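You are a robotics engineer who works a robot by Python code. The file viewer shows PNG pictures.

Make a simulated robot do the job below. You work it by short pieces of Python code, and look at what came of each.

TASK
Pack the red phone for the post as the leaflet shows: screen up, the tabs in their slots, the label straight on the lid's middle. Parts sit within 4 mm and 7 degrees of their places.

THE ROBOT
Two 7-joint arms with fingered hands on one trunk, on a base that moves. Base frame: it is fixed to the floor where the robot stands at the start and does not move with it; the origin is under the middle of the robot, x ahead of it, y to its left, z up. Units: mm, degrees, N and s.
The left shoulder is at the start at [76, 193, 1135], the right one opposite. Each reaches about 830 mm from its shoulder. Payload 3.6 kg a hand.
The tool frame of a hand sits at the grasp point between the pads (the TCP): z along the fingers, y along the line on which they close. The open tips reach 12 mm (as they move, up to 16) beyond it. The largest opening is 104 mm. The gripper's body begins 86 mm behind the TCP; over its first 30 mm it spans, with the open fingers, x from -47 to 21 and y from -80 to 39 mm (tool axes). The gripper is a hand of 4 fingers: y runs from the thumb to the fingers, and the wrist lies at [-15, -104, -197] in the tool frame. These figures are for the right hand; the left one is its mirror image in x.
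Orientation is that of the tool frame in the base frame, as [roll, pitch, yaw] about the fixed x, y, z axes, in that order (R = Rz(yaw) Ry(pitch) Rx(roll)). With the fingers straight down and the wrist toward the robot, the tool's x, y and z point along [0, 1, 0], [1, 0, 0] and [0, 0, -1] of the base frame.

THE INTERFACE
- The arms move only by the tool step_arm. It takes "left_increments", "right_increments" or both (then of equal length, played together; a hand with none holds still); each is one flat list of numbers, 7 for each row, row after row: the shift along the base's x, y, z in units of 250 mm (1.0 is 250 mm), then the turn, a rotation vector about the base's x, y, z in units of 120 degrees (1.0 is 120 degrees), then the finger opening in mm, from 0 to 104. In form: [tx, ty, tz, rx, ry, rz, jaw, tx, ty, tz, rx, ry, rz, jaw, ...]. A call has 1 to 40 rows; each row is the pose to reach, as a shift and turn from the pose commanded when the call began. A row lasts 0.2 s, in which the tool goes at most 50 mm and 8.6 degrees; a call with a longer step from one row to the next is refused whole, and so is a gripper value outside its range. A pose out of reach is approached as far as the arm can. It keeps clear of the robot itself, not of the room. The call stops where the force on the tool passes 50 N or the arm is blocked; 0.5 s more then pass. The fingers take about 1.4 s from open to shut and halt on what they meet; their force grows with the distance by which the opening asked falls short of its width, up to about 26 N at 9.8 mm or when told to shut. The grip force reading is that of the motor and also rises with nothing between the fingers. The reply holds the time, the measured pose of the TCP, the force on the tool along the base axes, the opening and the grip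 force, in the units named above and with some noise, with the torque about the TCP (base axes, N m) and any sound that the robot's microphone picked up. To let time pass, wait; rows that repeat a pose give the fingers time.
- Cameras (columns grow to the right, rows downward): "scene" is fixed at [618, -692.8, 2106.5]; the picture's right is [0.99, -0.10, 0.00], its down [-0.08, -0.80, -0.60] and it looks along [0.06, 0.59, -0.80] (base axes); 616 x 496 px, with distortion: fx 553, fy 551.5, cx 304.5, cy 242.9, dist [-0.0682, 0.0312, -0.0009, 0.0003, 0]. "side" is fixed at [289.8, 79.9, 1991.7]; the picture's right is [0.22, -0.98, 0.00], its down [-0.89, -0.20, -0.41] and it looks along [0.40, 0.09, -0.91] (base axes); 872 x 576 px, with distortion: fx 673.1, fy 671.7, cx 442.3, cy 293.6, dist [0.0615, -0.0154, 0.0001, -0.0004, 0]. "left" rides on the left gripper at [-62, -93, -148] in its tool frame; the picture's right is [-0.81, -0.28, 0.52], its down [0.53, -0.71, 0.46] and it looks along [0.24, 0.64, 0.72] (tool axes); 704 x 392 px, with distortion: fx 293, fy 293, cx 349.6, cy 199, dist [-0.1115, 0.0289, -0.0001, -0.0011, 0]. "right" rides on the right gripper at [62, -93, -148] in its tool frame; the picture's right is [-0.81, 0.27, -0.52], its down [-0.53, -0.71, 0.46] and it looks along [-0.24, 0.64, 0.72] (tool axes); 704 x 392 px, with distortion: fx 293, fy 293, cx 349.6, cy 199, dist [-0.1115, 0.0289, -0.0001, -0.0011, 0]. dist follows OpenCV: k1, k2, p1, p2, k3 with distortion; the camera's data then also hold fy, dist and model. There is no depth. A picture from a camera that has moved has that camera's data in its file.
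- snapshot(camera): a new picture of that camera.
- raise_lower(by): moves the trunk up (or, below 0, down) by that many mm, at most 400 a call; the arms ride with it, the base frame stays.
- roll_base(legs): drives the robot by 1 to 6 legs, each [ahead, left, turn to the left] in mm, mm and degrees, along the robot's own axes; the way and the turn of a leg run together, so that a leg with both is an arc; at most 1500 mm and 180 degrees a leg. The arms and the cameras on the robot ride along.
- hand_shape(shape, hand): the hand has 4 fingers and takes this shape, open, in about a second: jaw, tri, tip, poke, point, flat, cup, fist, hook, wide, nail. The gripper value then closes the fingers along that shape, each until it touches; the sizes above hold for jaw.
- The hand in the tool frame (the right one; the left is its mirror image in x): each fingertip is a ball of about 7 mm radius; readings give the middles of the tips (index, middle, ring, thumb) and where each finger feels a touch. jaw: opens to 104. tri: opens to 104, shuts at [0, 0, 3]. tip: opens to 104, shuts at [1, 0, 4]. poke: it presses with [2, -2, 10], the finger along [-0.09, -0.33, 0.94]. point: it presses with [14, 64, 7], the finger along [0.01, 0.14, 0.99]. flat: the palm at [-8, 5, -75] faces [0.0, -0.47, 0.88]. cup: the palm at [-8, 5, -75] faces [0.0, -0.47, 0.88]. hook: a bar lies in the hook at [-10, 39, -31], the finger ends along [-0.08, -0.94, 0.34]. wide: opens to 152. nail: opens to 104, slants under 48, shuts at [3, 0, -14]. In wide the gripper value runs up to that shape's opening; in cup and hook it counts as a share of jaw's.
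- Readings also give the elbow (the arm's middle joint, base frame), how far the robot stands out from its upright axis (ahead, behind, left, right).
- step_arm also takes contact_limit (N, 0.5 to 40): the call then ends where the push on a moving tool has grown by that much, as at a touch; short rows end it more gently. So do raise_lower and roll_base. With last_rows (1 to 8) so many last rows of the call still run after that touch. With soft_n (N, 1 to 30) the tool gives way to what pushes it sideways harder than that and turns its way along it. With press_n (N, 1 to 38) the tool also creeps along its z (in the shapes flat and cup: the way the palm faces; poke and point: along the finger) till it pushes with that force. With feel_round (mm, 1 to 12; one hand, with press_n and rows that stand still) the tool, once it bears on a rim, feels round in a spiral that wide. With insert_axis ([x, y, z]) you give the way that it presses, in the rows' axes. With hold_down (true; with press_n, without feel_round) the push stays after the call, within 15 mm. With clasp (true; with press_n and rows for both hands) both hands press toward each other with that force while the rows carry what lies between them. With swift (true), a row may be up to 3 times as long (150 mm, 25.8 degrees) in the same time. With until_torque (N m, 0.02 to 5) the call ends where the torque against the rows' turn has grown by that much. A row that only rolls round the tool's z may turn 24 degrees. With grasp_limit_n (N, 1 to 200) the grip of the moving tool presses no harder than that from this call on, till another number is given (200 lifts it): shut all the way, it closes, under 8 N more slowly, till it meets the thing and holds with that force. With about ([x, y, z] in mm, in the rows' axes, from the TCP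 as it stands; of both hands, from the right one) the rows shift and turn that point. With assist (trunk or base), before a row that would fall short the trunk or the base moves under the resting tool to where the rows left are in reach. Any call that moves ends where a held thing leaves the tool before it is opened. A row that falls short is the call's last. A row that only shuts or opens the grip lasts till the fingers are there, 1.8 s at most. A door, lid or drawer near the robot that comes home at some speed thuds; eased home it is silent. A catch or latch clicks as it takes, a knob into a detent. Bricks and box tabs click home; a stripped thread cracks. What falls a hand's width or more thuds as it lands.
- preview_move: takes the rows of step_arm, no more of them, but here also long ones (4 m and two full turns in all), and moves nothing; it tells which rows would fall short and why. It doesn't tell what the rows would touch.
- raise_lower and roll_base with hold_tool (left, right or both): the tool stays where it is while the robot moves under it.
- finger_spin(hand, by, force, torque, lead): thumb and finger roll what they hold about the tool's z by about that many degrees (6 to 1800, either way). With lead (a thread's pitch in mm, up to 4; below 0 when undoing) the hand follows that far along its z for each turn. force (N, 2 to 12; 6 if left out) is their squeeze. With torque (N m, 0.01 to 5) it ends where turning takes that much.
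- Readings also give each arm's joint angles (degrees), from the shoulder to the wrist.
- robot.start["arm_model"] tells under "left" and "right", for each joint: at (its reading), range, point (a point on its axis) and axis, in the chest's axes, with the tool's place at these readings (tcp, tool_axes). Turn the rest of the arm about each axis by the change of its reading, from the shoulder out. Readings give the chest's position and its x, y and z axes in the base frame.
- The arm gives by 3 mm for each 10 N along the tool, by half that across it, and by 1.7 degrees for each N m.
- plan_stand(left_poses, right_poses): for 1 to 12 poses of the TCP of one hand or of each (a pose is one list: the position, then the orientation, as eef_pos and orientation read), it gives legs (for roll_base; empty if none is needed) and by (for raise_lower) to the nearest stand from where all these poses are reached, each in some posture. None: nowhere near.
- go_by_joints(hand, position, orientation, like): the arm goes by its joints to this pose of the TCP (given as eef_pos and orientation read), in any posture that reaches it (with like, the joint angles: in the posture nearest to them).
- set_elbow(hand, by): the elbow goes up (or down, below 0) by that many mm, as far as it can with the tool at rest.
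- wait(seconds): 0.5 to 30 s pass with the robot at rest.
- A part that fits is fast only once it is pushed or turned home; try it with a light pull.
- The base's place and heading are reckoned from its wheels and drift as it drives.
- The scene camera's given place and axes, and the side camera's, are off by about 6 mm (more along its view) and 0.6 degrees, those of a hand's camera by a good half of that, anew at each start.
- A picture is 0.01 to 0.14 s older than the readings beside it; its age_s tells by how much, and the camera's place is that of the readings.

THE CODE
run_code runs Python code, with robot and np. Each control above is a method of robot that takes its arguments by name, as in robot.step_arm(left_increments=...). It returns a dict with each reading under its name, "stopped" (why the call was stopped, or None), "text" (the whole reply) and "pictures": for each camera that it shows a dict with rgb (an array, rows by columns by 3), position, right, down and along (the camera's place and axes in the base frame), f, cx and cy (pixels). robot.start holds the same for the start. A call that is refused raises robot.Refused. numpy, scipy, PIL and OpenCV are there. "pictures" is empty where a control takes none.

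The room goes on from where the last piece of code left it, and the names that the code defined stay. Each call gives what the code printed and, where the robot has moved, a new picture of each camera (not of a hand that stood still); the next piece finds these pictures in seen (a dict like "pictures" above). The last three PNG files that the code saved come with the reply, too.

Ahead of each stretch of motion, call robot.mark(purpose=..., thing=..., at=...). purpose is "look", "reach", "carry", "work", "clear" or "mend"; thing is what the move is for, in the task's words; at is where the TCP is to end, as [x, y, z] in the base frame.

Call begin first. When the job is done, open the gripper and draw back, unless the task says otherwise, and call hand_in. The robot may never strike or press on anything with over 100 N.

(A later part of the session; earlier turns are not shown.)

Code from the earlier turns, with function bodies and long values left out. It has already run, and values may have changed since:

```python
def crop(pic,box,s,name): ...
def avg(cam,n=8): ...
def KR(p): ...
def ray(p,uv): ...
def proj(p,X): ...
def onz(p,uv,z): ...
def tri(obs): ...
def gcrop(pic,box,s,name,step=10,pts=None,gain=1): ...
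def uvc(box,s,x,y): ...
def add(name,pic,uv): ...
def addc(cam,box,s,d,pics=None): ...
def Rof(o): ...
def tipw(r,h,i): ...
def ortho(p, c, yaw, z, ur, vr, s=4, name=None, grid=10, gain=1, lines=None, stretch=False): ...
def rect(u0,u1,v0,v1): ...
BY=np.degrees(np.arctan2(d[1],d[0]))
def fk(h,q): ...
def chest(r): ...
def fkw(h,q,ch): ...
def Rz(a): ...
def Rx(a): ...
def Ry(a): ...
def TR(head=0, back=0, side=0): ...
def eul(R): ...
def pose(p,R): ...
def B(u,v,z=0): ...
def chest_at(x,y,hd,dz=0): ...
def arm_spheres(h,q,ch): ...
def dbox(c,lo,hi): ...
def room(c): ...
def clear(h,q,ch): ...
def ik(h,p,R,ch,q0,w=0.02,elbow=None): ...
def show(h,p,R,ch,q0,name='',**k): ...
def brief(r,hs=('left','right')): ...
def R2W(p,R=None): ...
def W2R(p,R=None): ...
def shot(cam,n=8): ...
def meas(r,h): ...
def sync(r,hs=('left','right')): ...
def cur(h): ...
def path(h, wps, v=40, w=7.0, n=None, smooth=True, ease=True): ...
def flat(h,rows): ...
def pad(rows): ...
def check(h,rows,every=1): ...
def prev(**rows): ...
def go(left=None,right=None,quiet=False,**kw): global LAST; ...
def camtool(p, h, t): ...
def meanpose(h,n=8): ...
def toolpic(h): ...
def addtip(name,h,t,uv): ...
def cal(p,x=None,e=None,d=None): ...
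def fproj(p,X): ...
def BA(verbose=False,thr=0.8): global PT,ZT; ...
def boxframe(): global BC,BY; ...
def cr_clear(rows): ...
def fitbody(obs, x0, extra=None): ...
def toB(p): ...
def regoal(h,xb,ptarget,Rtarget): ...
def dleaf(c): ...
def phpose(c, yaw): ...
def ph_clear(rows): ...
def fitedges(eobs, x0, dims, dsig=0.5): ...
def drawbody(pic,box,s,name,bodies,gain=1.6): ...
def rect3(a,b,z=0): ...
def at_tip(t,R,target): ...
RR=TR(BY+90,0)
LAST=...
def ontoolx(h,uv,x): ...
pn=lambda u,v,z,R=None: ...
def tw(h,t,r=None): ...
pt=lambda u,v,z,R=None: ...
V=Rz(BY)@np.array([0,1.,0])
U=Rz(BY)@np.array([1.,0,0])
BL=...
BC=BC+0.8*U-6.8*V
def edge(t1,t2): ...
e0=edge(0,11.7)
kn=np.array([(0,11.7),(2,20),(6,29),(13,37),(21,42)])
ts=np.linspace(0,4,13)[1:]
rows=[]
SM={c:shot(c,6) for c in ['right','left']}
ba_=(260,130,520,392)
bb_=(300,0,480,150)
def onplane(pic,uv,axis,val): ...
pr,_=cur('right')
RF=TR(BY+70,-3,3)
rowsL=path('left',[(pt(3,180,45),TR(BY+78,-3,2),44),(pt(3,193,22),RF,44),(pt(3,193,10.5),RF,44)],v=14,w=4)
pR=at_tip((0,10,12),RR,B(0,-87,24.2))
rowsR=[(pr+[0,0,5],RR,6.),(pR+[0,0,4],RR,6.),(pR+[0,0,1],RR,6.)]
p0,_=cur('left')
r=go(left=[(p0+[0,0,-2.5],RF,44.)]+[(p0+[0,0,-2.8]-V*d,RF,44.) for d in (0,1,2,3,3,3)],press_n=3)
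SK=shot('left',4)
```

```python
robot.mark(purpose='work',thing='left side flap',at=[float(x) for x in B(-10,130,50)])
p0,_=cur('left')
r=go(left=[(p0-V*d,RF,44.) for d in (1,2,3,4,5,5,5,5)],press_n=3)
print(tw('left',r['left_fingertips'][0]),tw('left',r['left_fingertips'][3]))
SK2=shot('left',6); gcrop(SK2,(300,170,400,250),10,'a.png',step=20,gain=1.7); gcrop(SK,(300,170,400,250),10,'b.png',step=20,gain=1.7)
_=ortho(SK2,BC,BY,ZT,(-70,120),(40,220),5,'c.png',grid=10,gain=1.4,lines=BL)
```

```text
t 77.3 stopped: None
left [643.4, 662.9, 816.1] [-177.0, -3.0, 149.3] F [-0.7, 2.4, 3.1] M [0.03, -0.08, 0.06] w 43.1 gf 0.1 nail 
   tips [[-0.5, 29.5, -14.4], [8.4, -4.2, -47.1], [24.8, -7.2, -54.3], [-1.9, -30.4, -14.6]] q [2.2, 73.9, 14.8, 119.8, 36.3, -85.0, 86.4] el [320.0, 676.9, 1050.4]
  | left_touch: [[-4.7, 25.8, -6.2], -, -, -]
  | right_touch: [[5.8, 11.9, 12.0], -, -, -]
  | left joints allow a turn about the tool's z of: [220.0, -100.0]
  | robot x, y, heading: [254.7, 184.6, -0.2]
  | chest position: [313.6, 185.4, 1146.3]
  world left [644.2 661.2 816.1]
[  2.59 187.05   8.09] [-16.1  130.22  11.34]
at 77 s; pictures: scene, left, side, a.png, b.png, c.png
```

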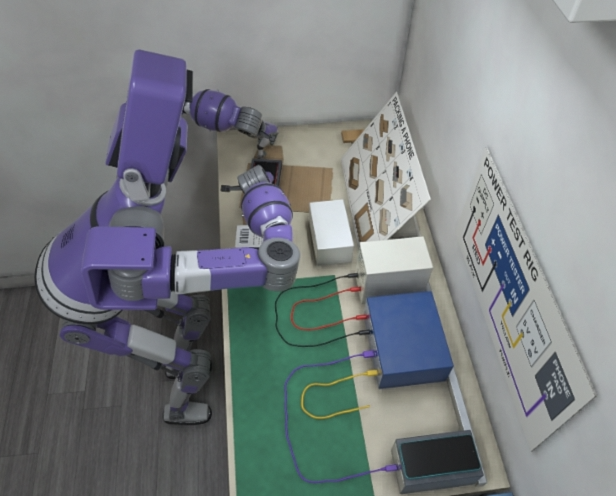

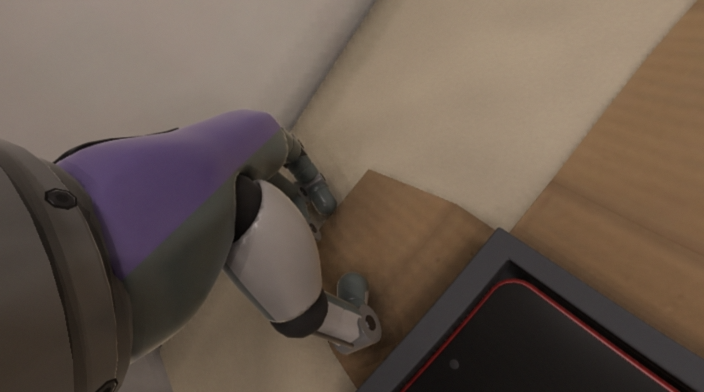

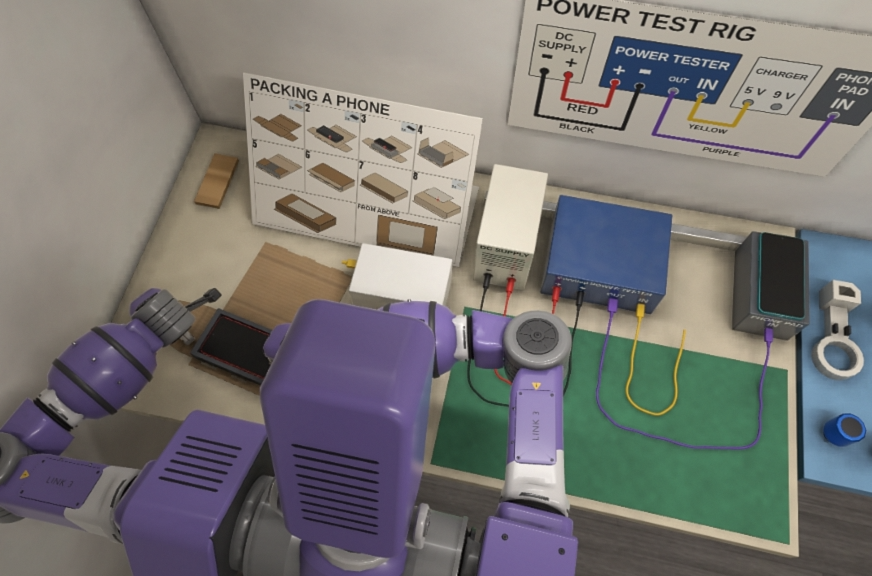

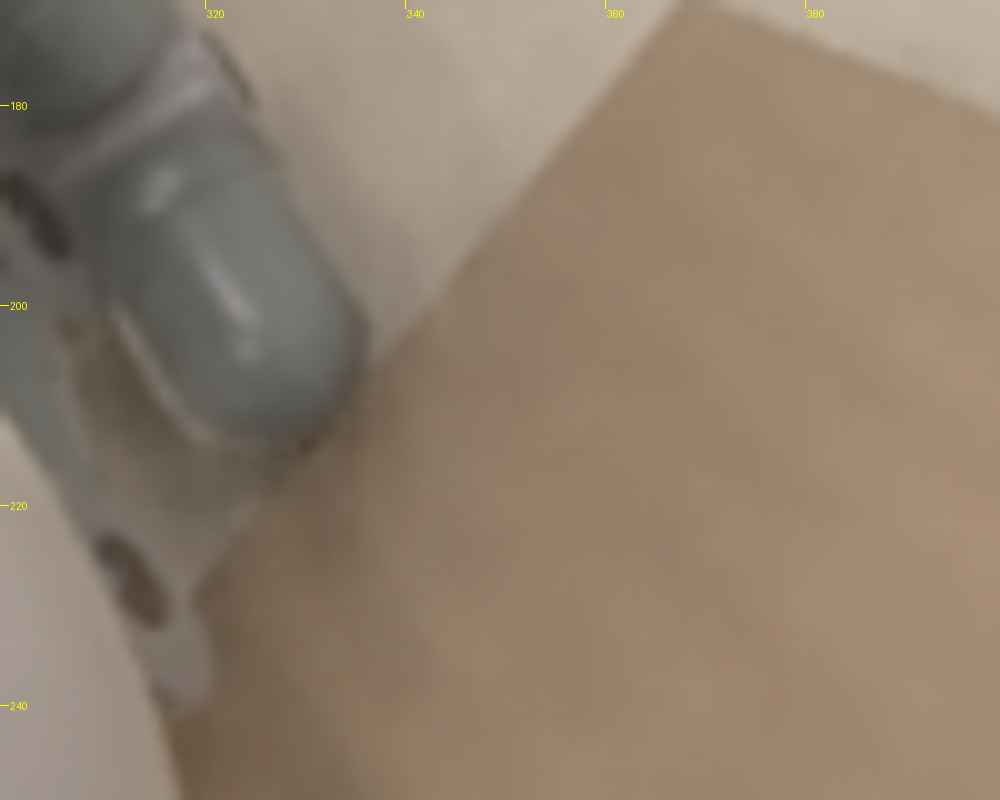

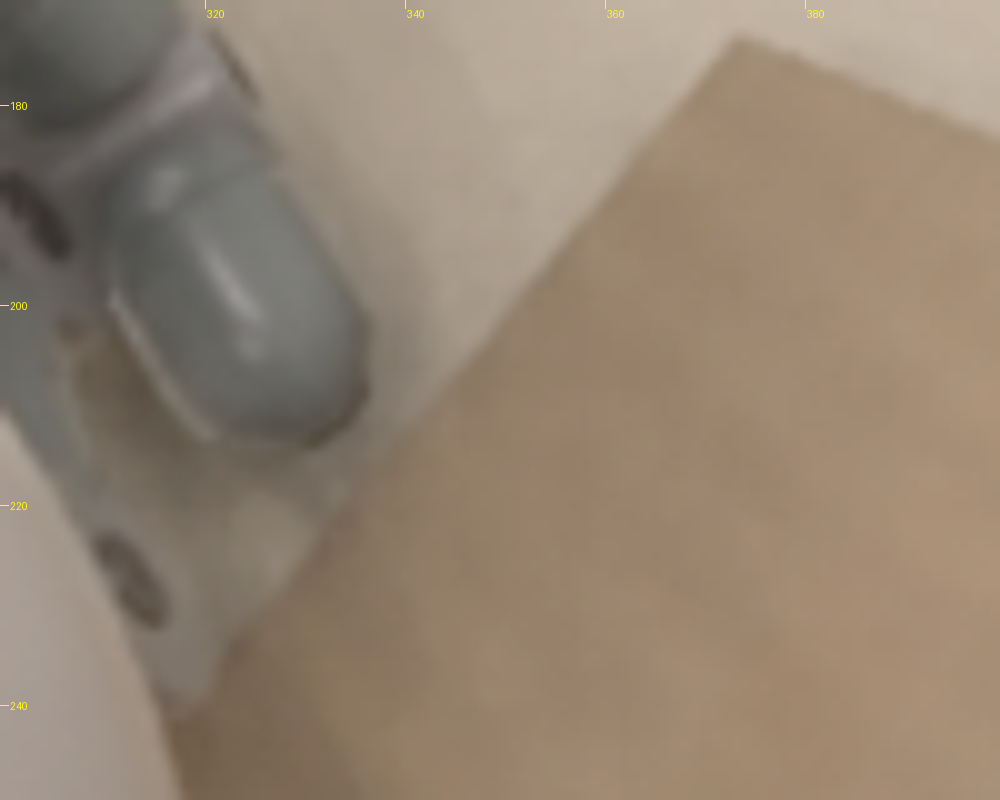

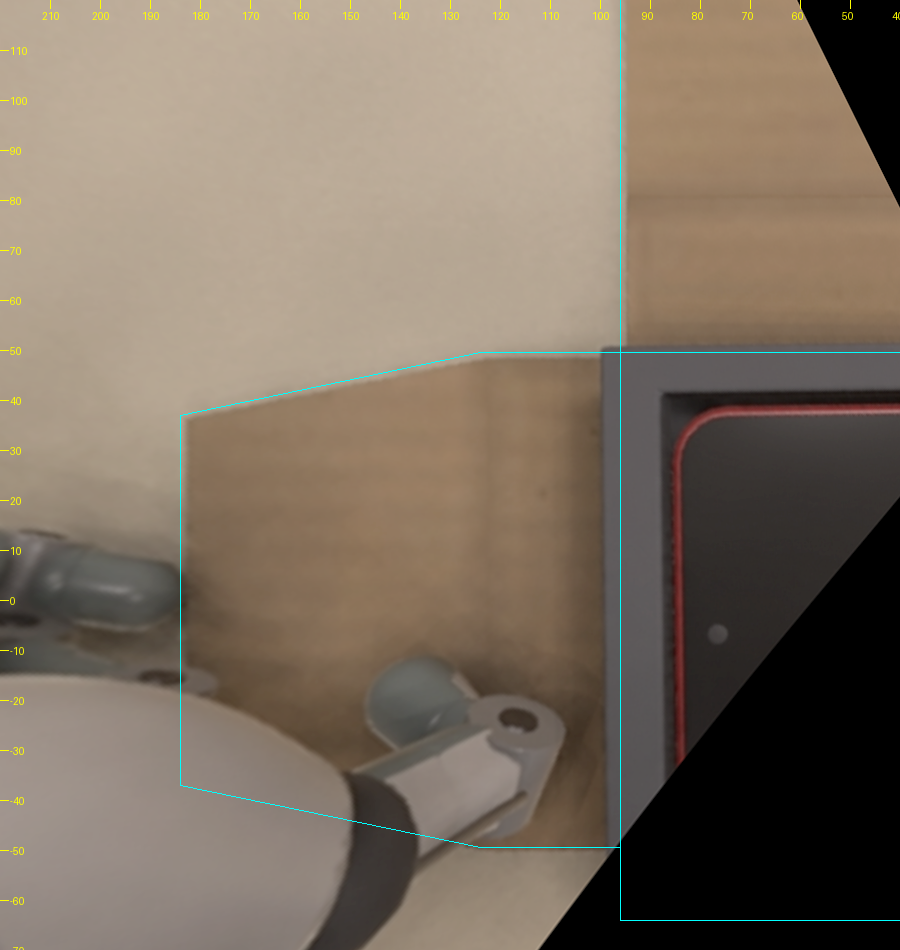

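```python
p0,_=cur('left')
def arc(a): return V*(60*np.cos(np.radians(a))-60)+[0,0,60*np.sin(np.radians(a))]
rows=[(p0-V*0.6,RF,44.)]*2+[(p0-V*0.9+arc(a),RF,44.) for a in (1.5,3.5,6,9,12,15,18,21,24,24,24)]
ax=-(V*np.cos(np.radians(12))+np.array([0,0,np.sin(np.radians(12))]))
r=go(left=rows,press_n=4,insert_axis=[float(x) for x in ax])
print(tw('left',r['left_fingertips'][0]))
SM={c:shot(c,6) for c in ['right','left']}
gcrop(SM['left'],(280,130,540,350),4,'a.png',step=20,gain=1.5); gcrop(SM['right'],(300,0,480,150),6,'b.png',step=20,gain=1.5)
```

```text
t 80.4 stopped: None
left [642.5, 658.7, 840.2] [-177.0, -3.2, 148.9] F [1.3, 5.2, 1.9] M [-0.01, -0.02, 0.06] w 43.3 gf 0.0 nail 
   tips [[-0.5, 29.5, -14.4], [8.4, -4.2, -47.1], [24.8, -7.2, -54.3], [-0.8, -31.4, -14.9]] q [1.6, 73.9, 19.6, 122.3, 38.6, -89.2, 84.6] el [319.5, 680.6, 1057.4]
  | left_touch: [[-5.9, 25.5, -6.4], -, -, -]
  | right_touch: [[6.1, 11.1, 13.0], [-13.1, 8.8, 12.1], -, -]
  | left joints allow a turn about the tool's z of: [230.0, -90.0]
  | robot x, y, heading: [254.7, 184.6, -0.2]
  | chest position: [313.9, 185.7, 1146.2]
  world left [643.3 657.  840.2]
[  2.75 182.66  32.18]
at 80 s; pictures: scene, left, side, a.png, b.png
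```

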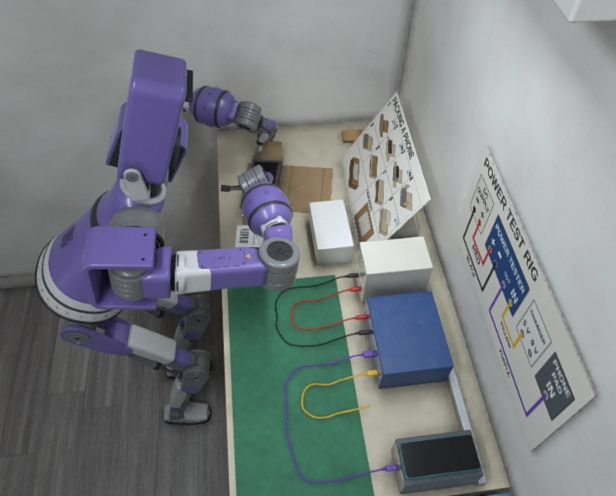

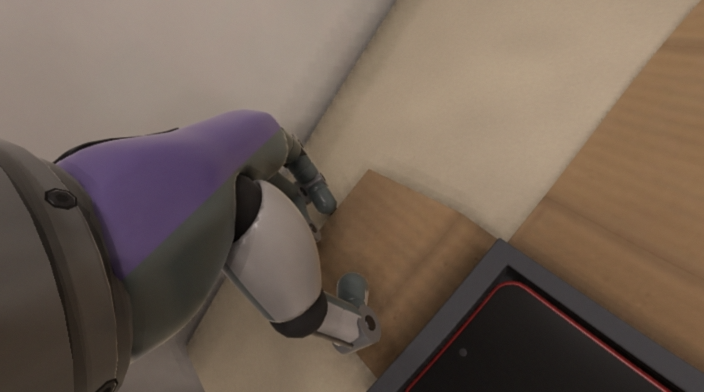

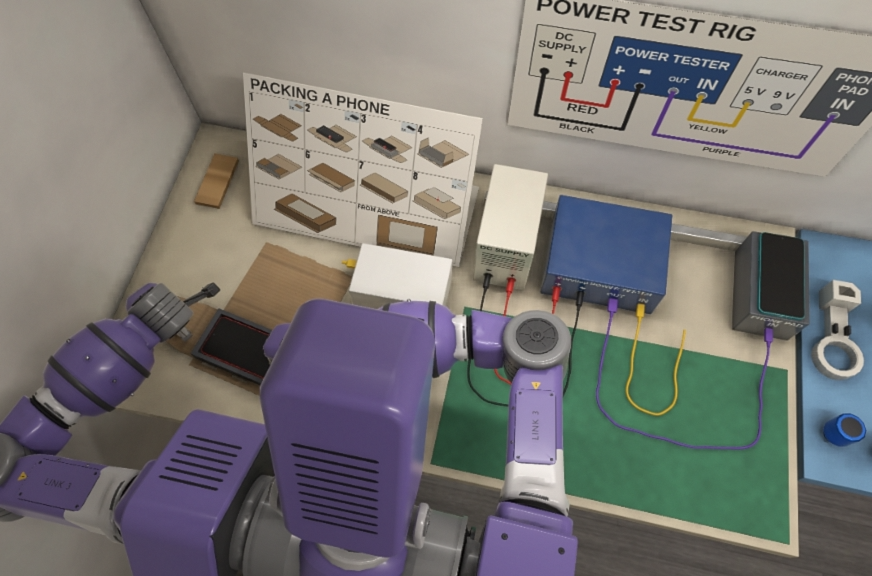

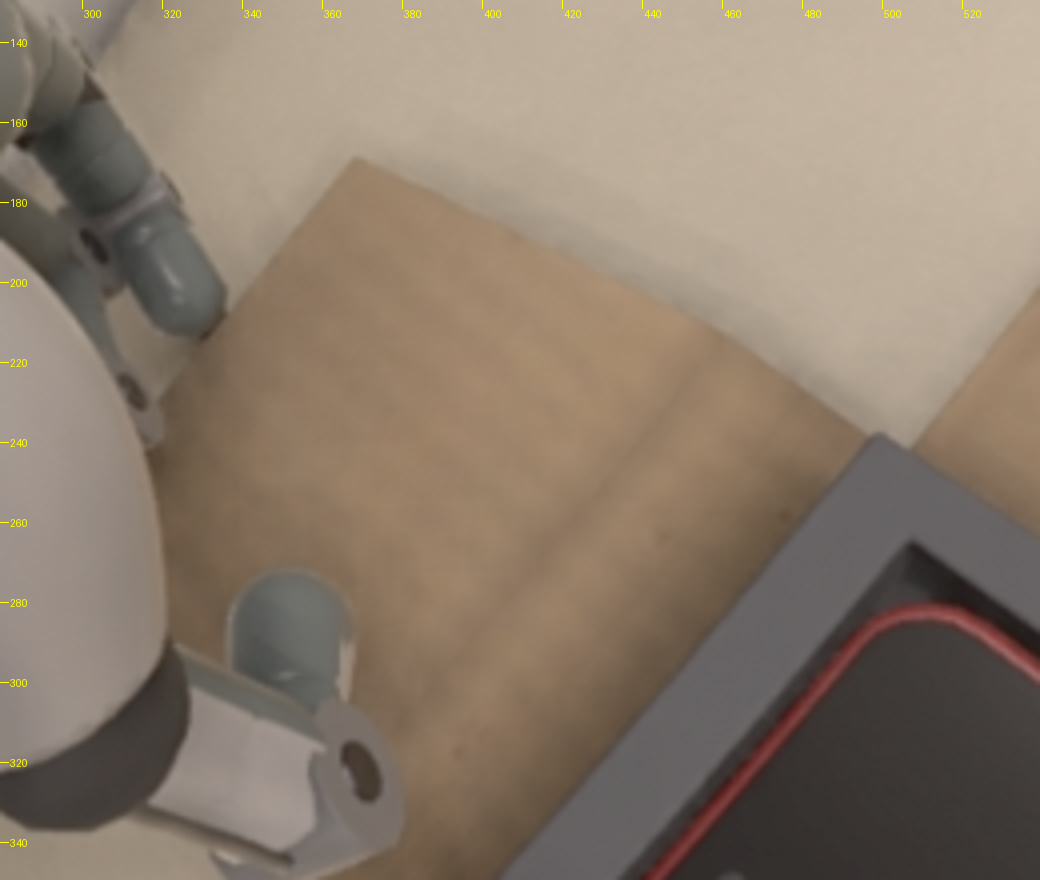

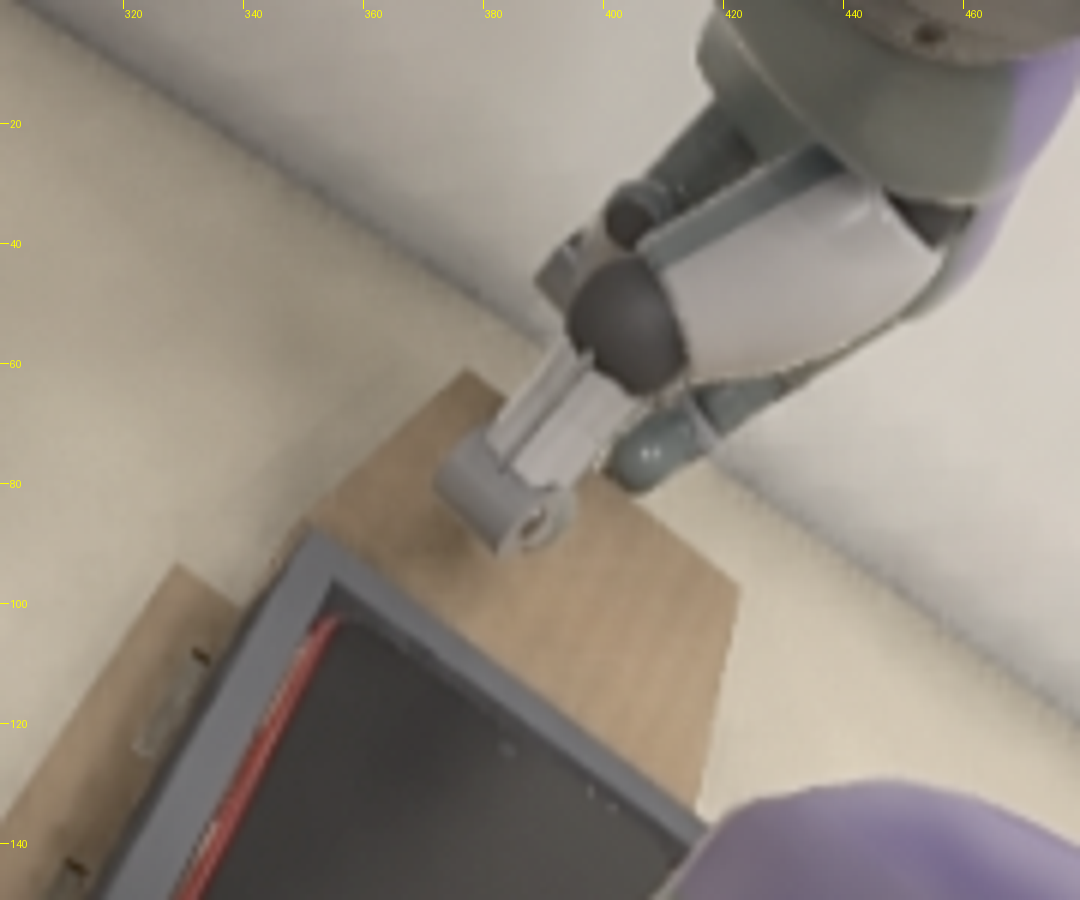

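```python
ba_=(280,130,540,350)
fc=tri([(cal(SM['left']),uvc(ba_,4,356,156)),(cal(SM['right']),uvc(bb_,6,741,587))]); print(toB(fc[0]),fc[1])
def flapmodel(t1,t2,sg=1):
    a,b=np.radians([t1,t1+t2]); c=np.array([97+27*np.cos(a),27*np.sin(a)]); e=c+60*np.array([np.cos(b),np.sin(b)])
    return [[(49.5,sg*97,0),(49.5,sg*c[0],c[1]),(37,sg*e[0],e[1]),(-37,sg*e[0],e[1]),(-49.5,sg*c[0],c[1]),(-49.5,sg*97,0)],[(49.5,sg*c[0],c[1]),(-49.5,sg*c[0],c[1])]]
o=B(-0.7,-1,0)
bod=[(o,Rz(BY),L,'cyan') for L in flapmodel(0,24)]+[(o,Rz(BY),L,'yellow') for L in flapmodel(16.5,0)]
drawbody(SM['left'],ba_,5,'a.png',bod,gain=1.3); drawbody(SM['right'],(320,40,450,150),8,'b.png',bod,gain=1.3)
```

```text
[ 36.54 176.18  25.4 ] [array([-0.3,  0.1]), array([0.1, 0.1])]
at 80 s; pictures: a.png, b.png
```

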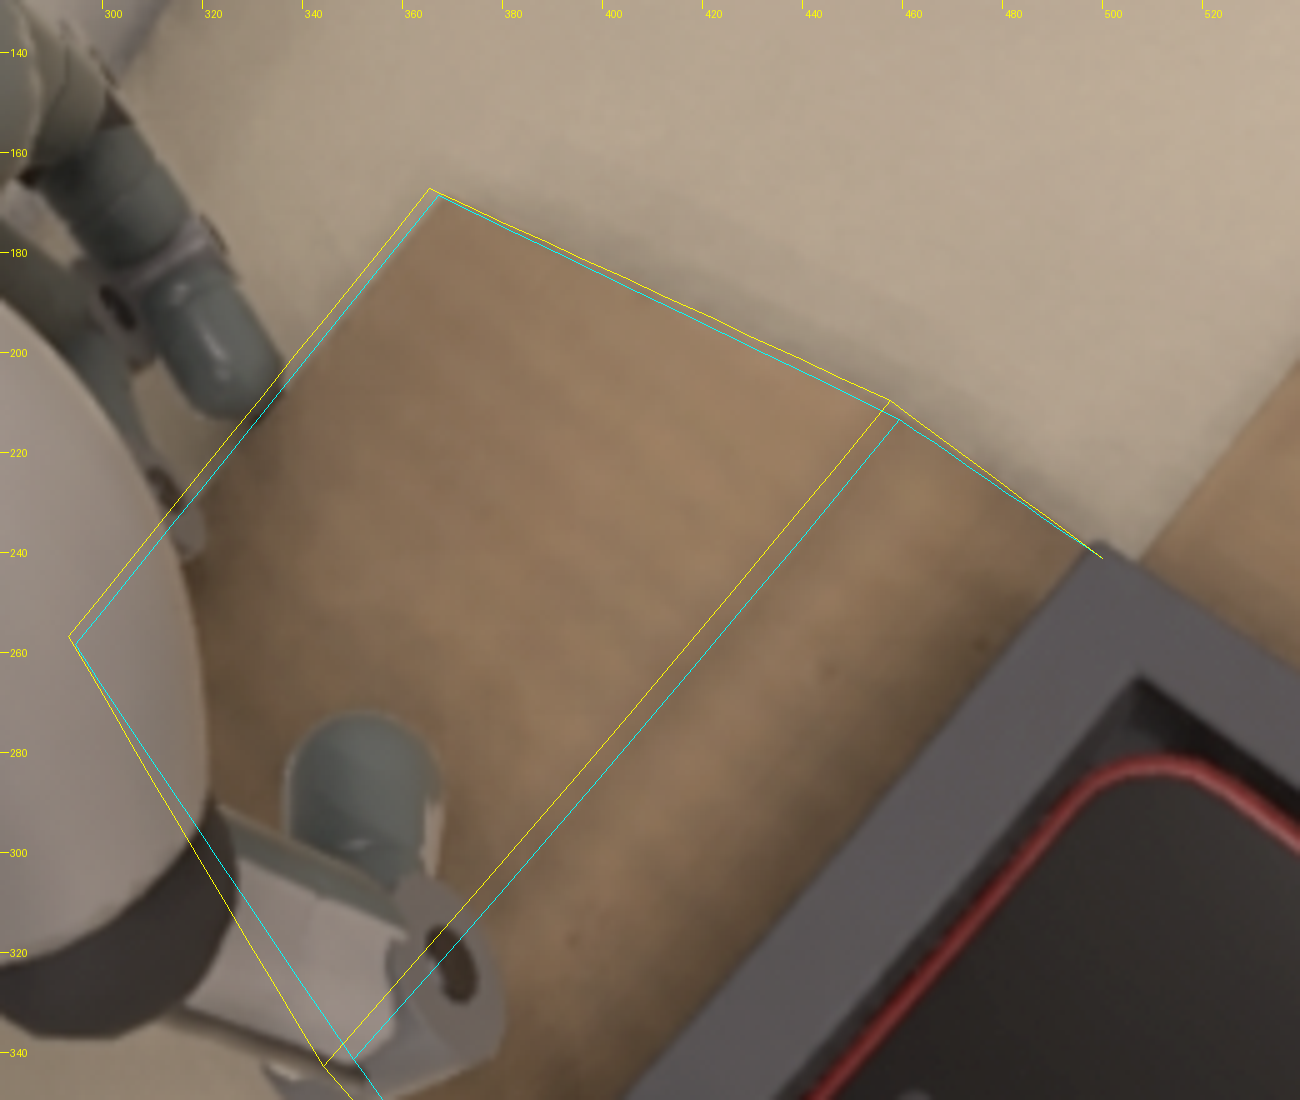

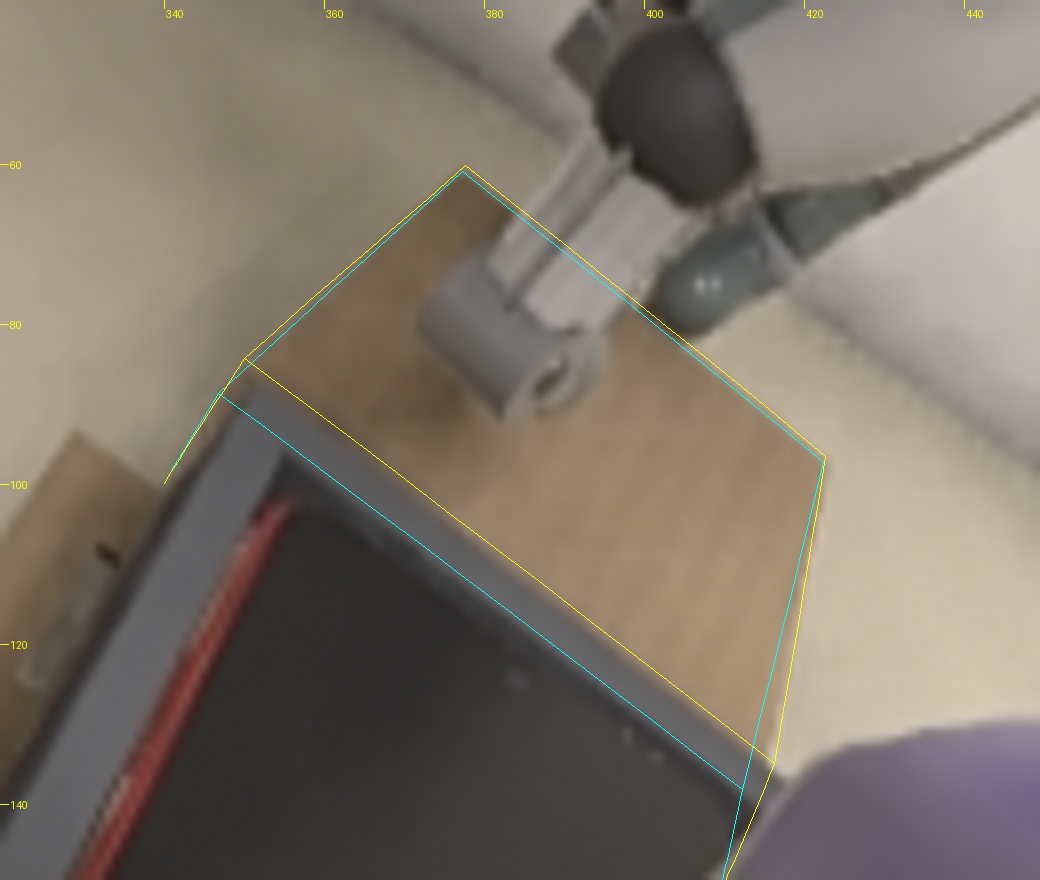

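```python
def flaprows(kn,n,h='left',R=None,jaw=44.,sg=1,hold=2):
    p0,Rc_=cur(h); R=Rc_ if R is None else R; kn=np.array(kn,float); e0=edge(*kn[0]); rows=[]
    for t in np.linspace(0,len(kn)-1,n+1)[1:]:
        e=edge(np.interp(t,range(len(kn)),kn[:,0]),np.interp(t,range(len(kn)),kn[:,1]))-e0
        rows.append((p0+sg*V*e[0]+[0,0,e[1]],R,jaw))
    return rows+[rows[-1]]*hold
def axis(a,sg=1): return [float(x) for x in -(sg*V*np.cos(np.radians(a))+np.array([0,0,np.sin(np.radians(a))]))]
r=go(left=flaprows([(9,11),(14,20),(20,28)],10,R=RF),press_n=3.5,insert_axis=axis(32))
print(tw('left',r['left_fingertips'][0]))
SM={c:shot(c,6) for c in ['right','left']}
gcrop(SM['left'],(280,130,540,350),4,'a.png',step=20,gain=1.5); gcrop(SM['right'],(300,0,480,150),6,'b.png',step=20,gain=1.5)
```

```text
t 83.3 stopped: None
left [638.3, 638.0, 866.6] [-176.5, -3.0, 148.9] F [-0.2, 0.6, 0.1] M [0.04, 0.01, 0.0] w 42.5 gf 0.0 nail 
   tips [[-1.5, 28.4, -14.0], [8.4, -4.2, -47.1], [24.8, -7.2, -54.3], [-0.8, -31.4, -14.9]] q [3.1, 74.7, 22.2, 126.8, 42.0, -94.9, 85.8] el [324.2, 685.0, 1058.5]
  | right_touch: [[8.4, 7.7, 10.4], [-12.2, 5.9, 11.3], -, -]
  | left joints allow a turn about the tool's z of: [240.0, -10.0]
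  | robot x, y, heading: [254.7, 184.6, -0.2]
  | chest position: [313.6, 185.3, 1146.3]
  world left [639.08 636.3  866.6 ]
[  3.09 160.27  57.94]
at 83 s; pictures: scene, left, side, a.png, b.png
```

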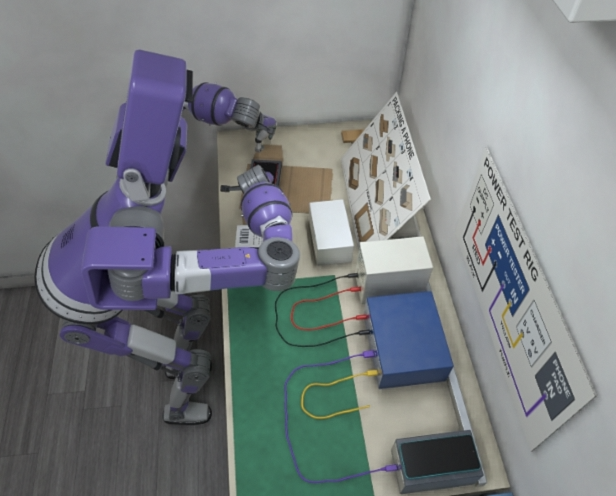

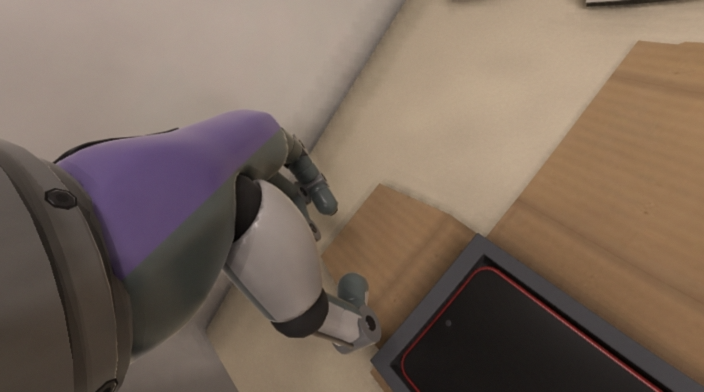

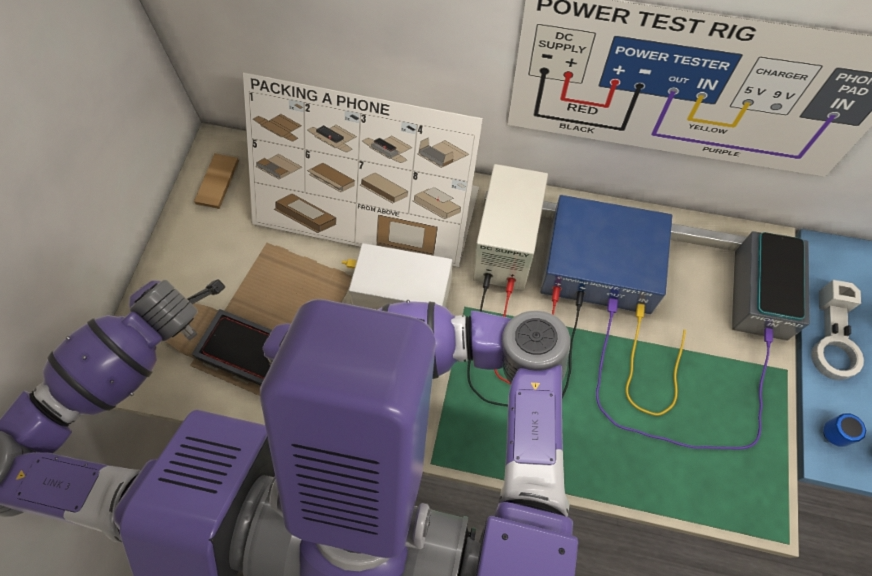

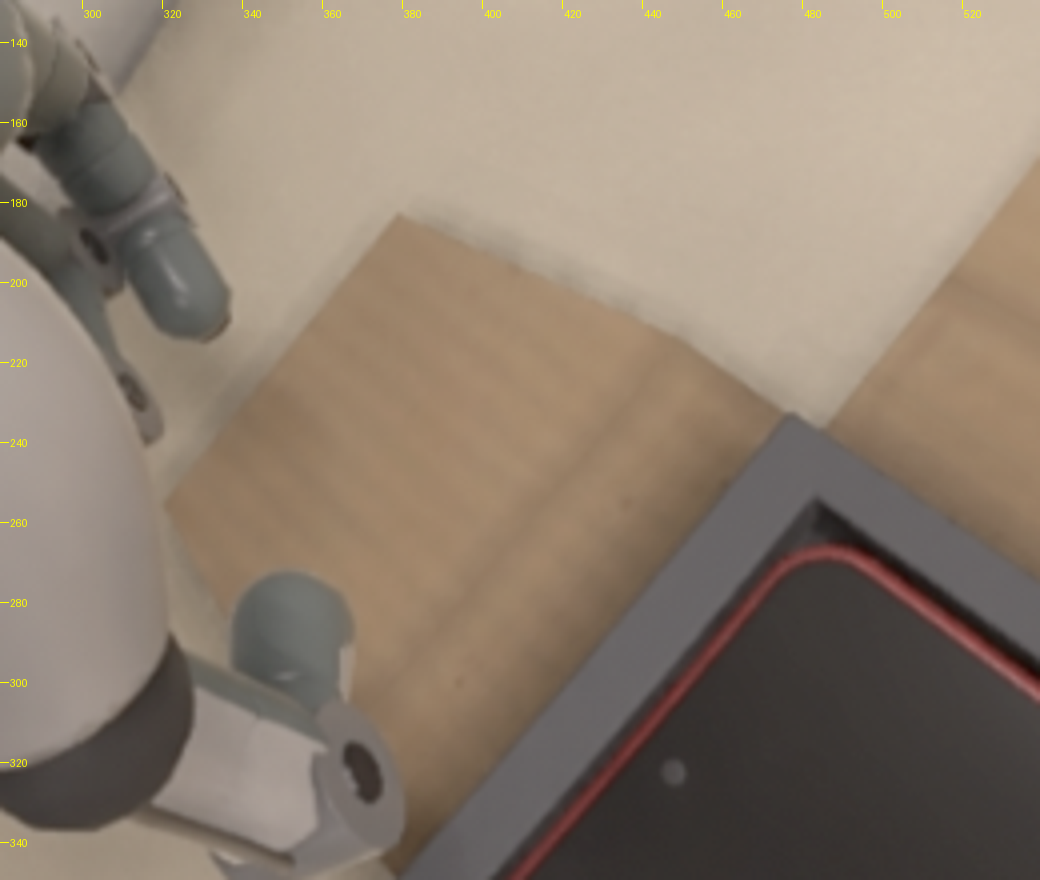

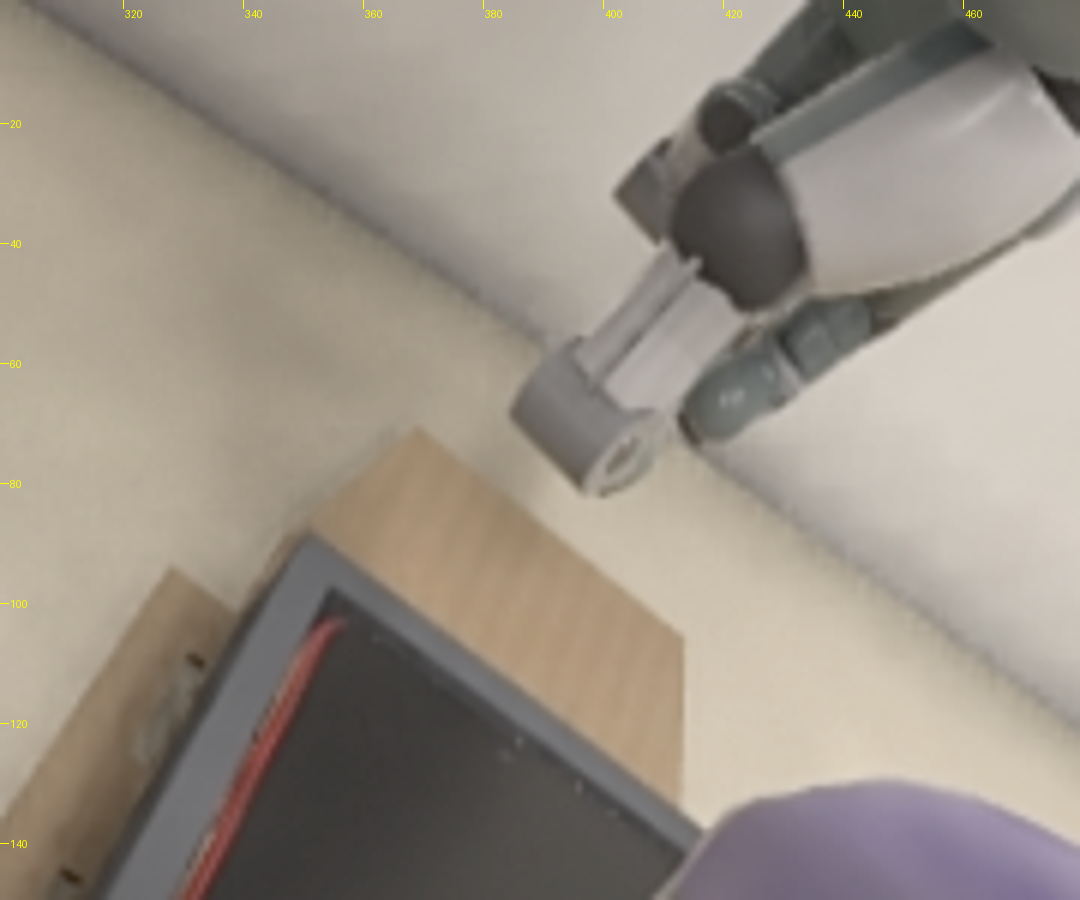

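```python
import inspect
SN={c:shot(c,8) for c in ('scene','side','left','right')}
gcrop(SN['left'],(0,0,704,392),2,'a.png',step=50,gain=1.4)
gcrop(SN['right'],(0,0,704,392),2,'b.png',step=50,gain=1.4)
gcrop(SN['side'],(0,0,872,576),1.6,'c.png',step=50,gain=1.2)
print(LAST['text'])
```

```text
t: 83.3
left_eef_pos: [638.3, 638.0, 866.6]
left_orientation: [-176.5, -3.0, 148.9]
left_wrist_force: [-0.2, 0.6, 0.1]
left_mean force: [-0.08, -0.06, -0.05]
left_moment: [0.04, 0.01, 0.0]
left_grip_width: 42.5
left_grasp_force: 0.0
left_shape: nail
left_fingertips: [[-1.5, 28.4, -14.0], [8.4, -4.2, -47.1], [24.8, -7.2, -54.3], [-0.8, -31.4, -14.9]]
left_joint angles: [3.1, 74.7, 22.2, 126.8, 42.0, -94.9, 85.8]
left_elbow: [324.2, 685.0, 1058.5]
right_eef_pos: [603.5, 411.3, 856.0]
right_orientation: [179.5, 0.5, 168.6]
right_wrist_force: [-0.9, -1.2, 15.1]
right_mean force: [-0.86, 0.39, 13.16]
right_still pressing with: 13
right_moment: [0.1, -0.11, 0.0]
right_grip_width: 4.3
right_grasp_force: 0.0
right_shape: tri
right_fingertips: [[9.8, 8.2, 4.4], [-9.1, 8.3, 3.0], [-24.8, -7.0, -54.1], [0.2, -11.2, 3.3]]
right_touch: [[8.4, 7.7, 10.4], [-12.2, 5.9, 11.3], -, -]
right_joint angles: [111.1, 0.1, -97.2, 103.1, -120.1, 52.2, -147.6]
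right_elbow: [637.5, 21.7, 1083.0]
left joints allow a turn about the tool's z of: [240.0, -10.0]
trunk travel left (down, up): [-368.0, 168.0]
robot x, y, heading: [254.7, 184.6, -0.2]
stands out: [459.0, 268.0, 569.0, 260.0]
chest position: [313.6, 185.3, 1146.3]
chest axes: [[0.8626, -0.005, -0.5058], [0.006, 1.0, 0.0004], [0.5058, -0.0034, 0.8627]]
at 83 s; pictures: a.png, b.png, c.png
```

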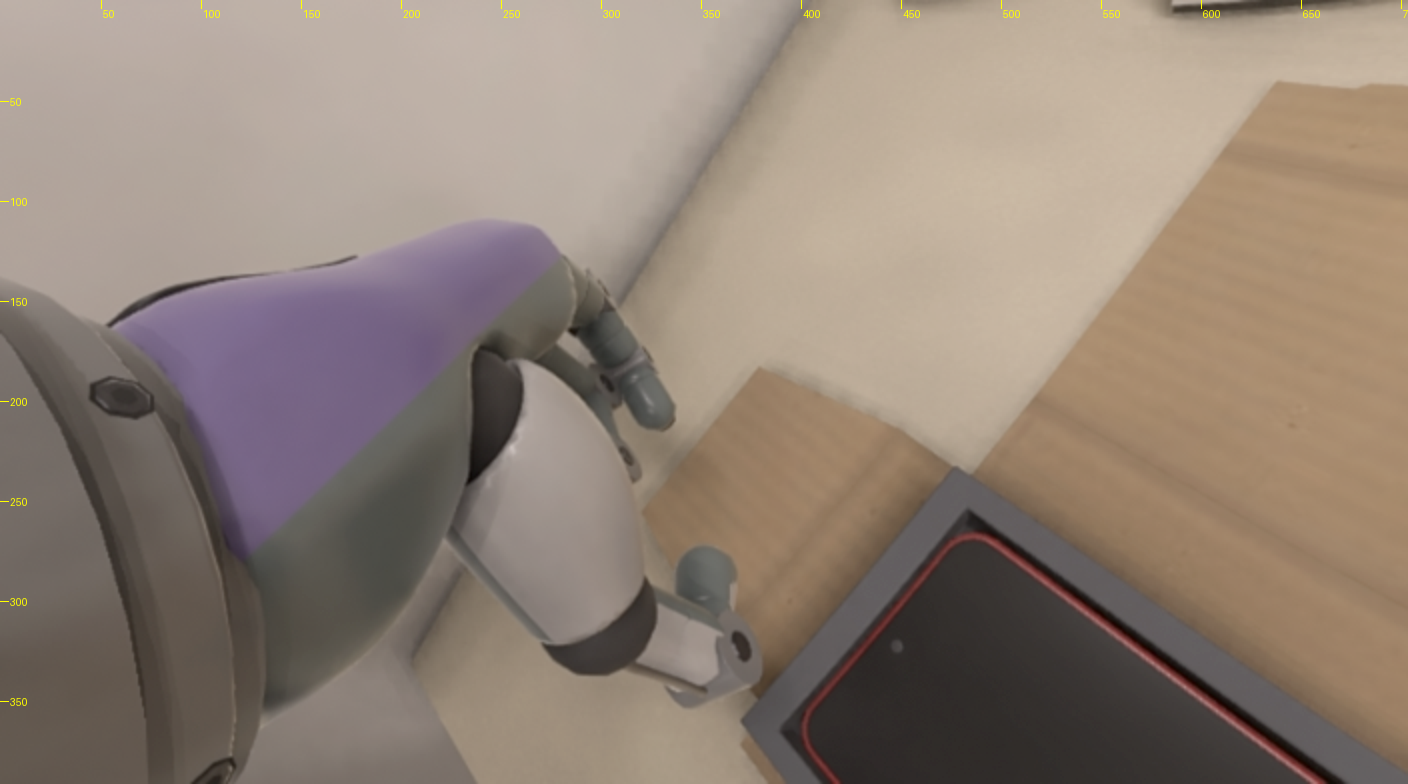

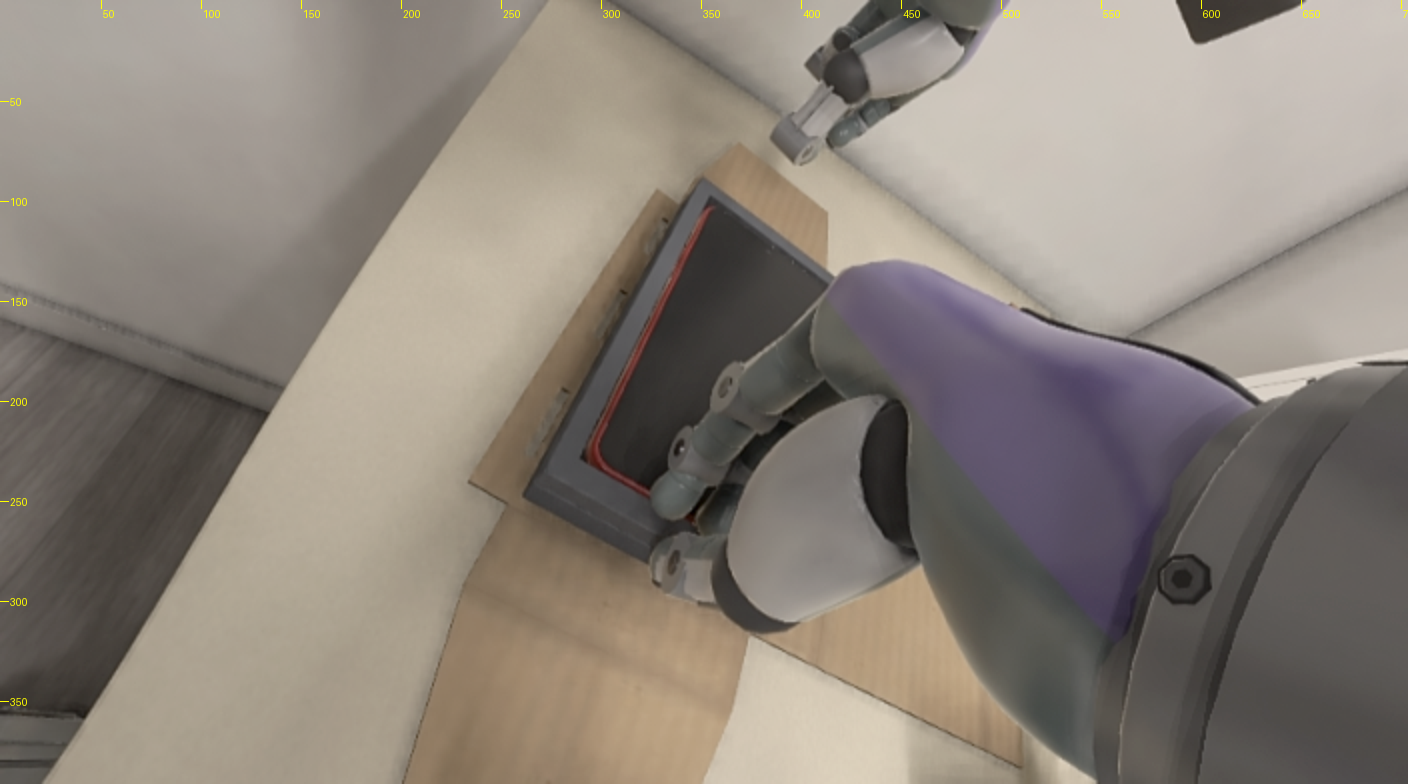

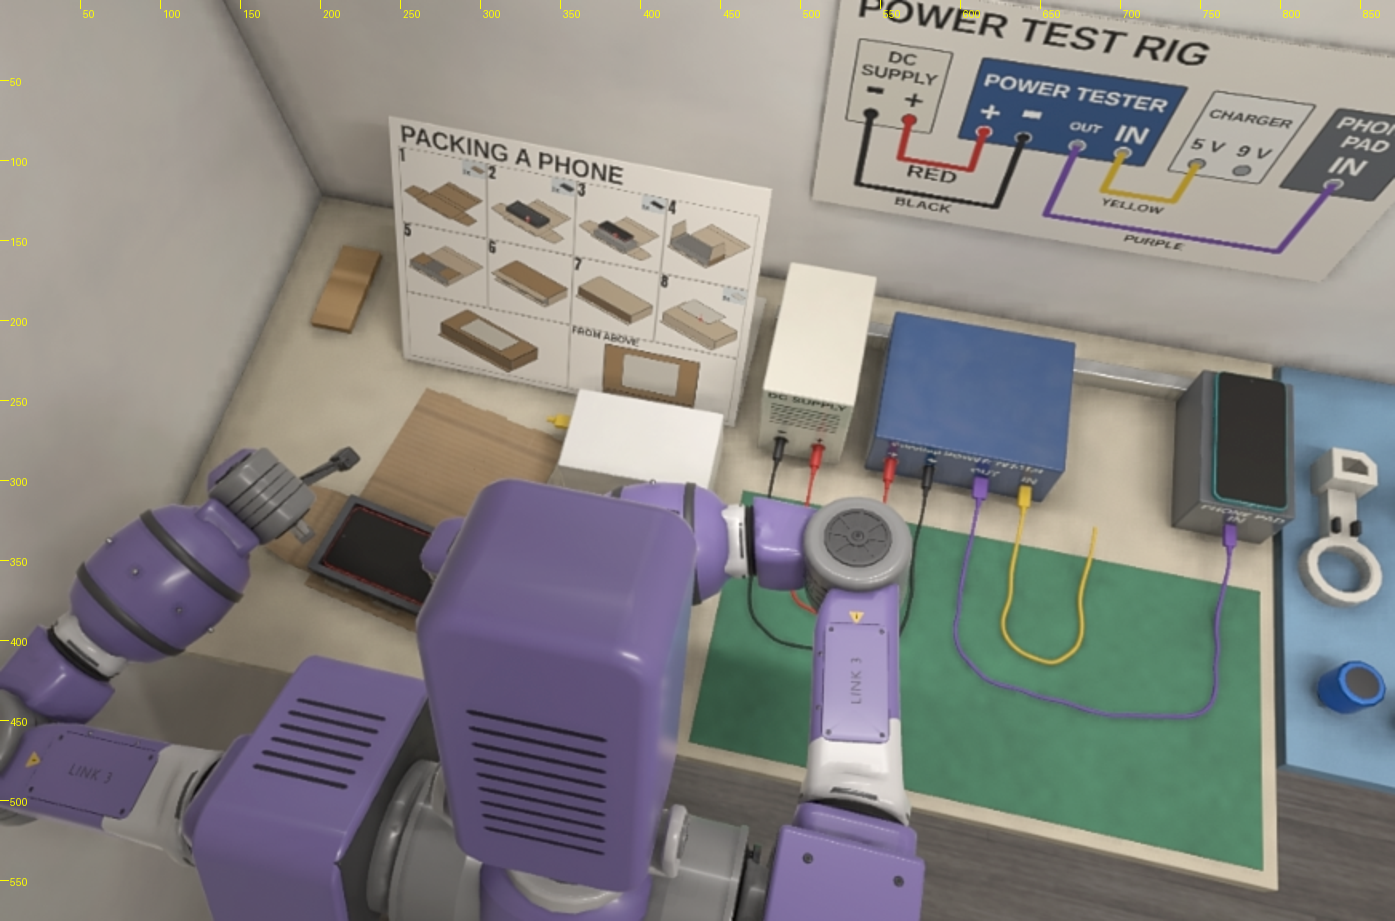

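```python
bl=(280,130,540,350); br=(300,0,480,150)
def drawflap(t1,t2,name1='a.png',name2='b.png',du=0,dv=0,S=None):
    S=S or SN
    Rb=np.array([U,V,[0,0,1]]).T if len(U)==3 else None
    c=B(du,dv,0)
    bodies=[(c,Rb,L,'cyan') for L in flapmodel(t1,t2)]
    drawbody(S['left'],bl,4,name1,bodies); drawbody(S['right'],br,6,name2,bodies)
print(U,V)
drawflap(0,0)
ortho(SN['right'],BC,BY,ZT,(-90,100),(-200,200),3,'c.png',lines=BL,gain=1.4);
```

```text
[ 0.98 -0.19  0.  ] [0.19 0.98 0.  ]
at 83 s; pictures: a.png, b.png, c.png
```

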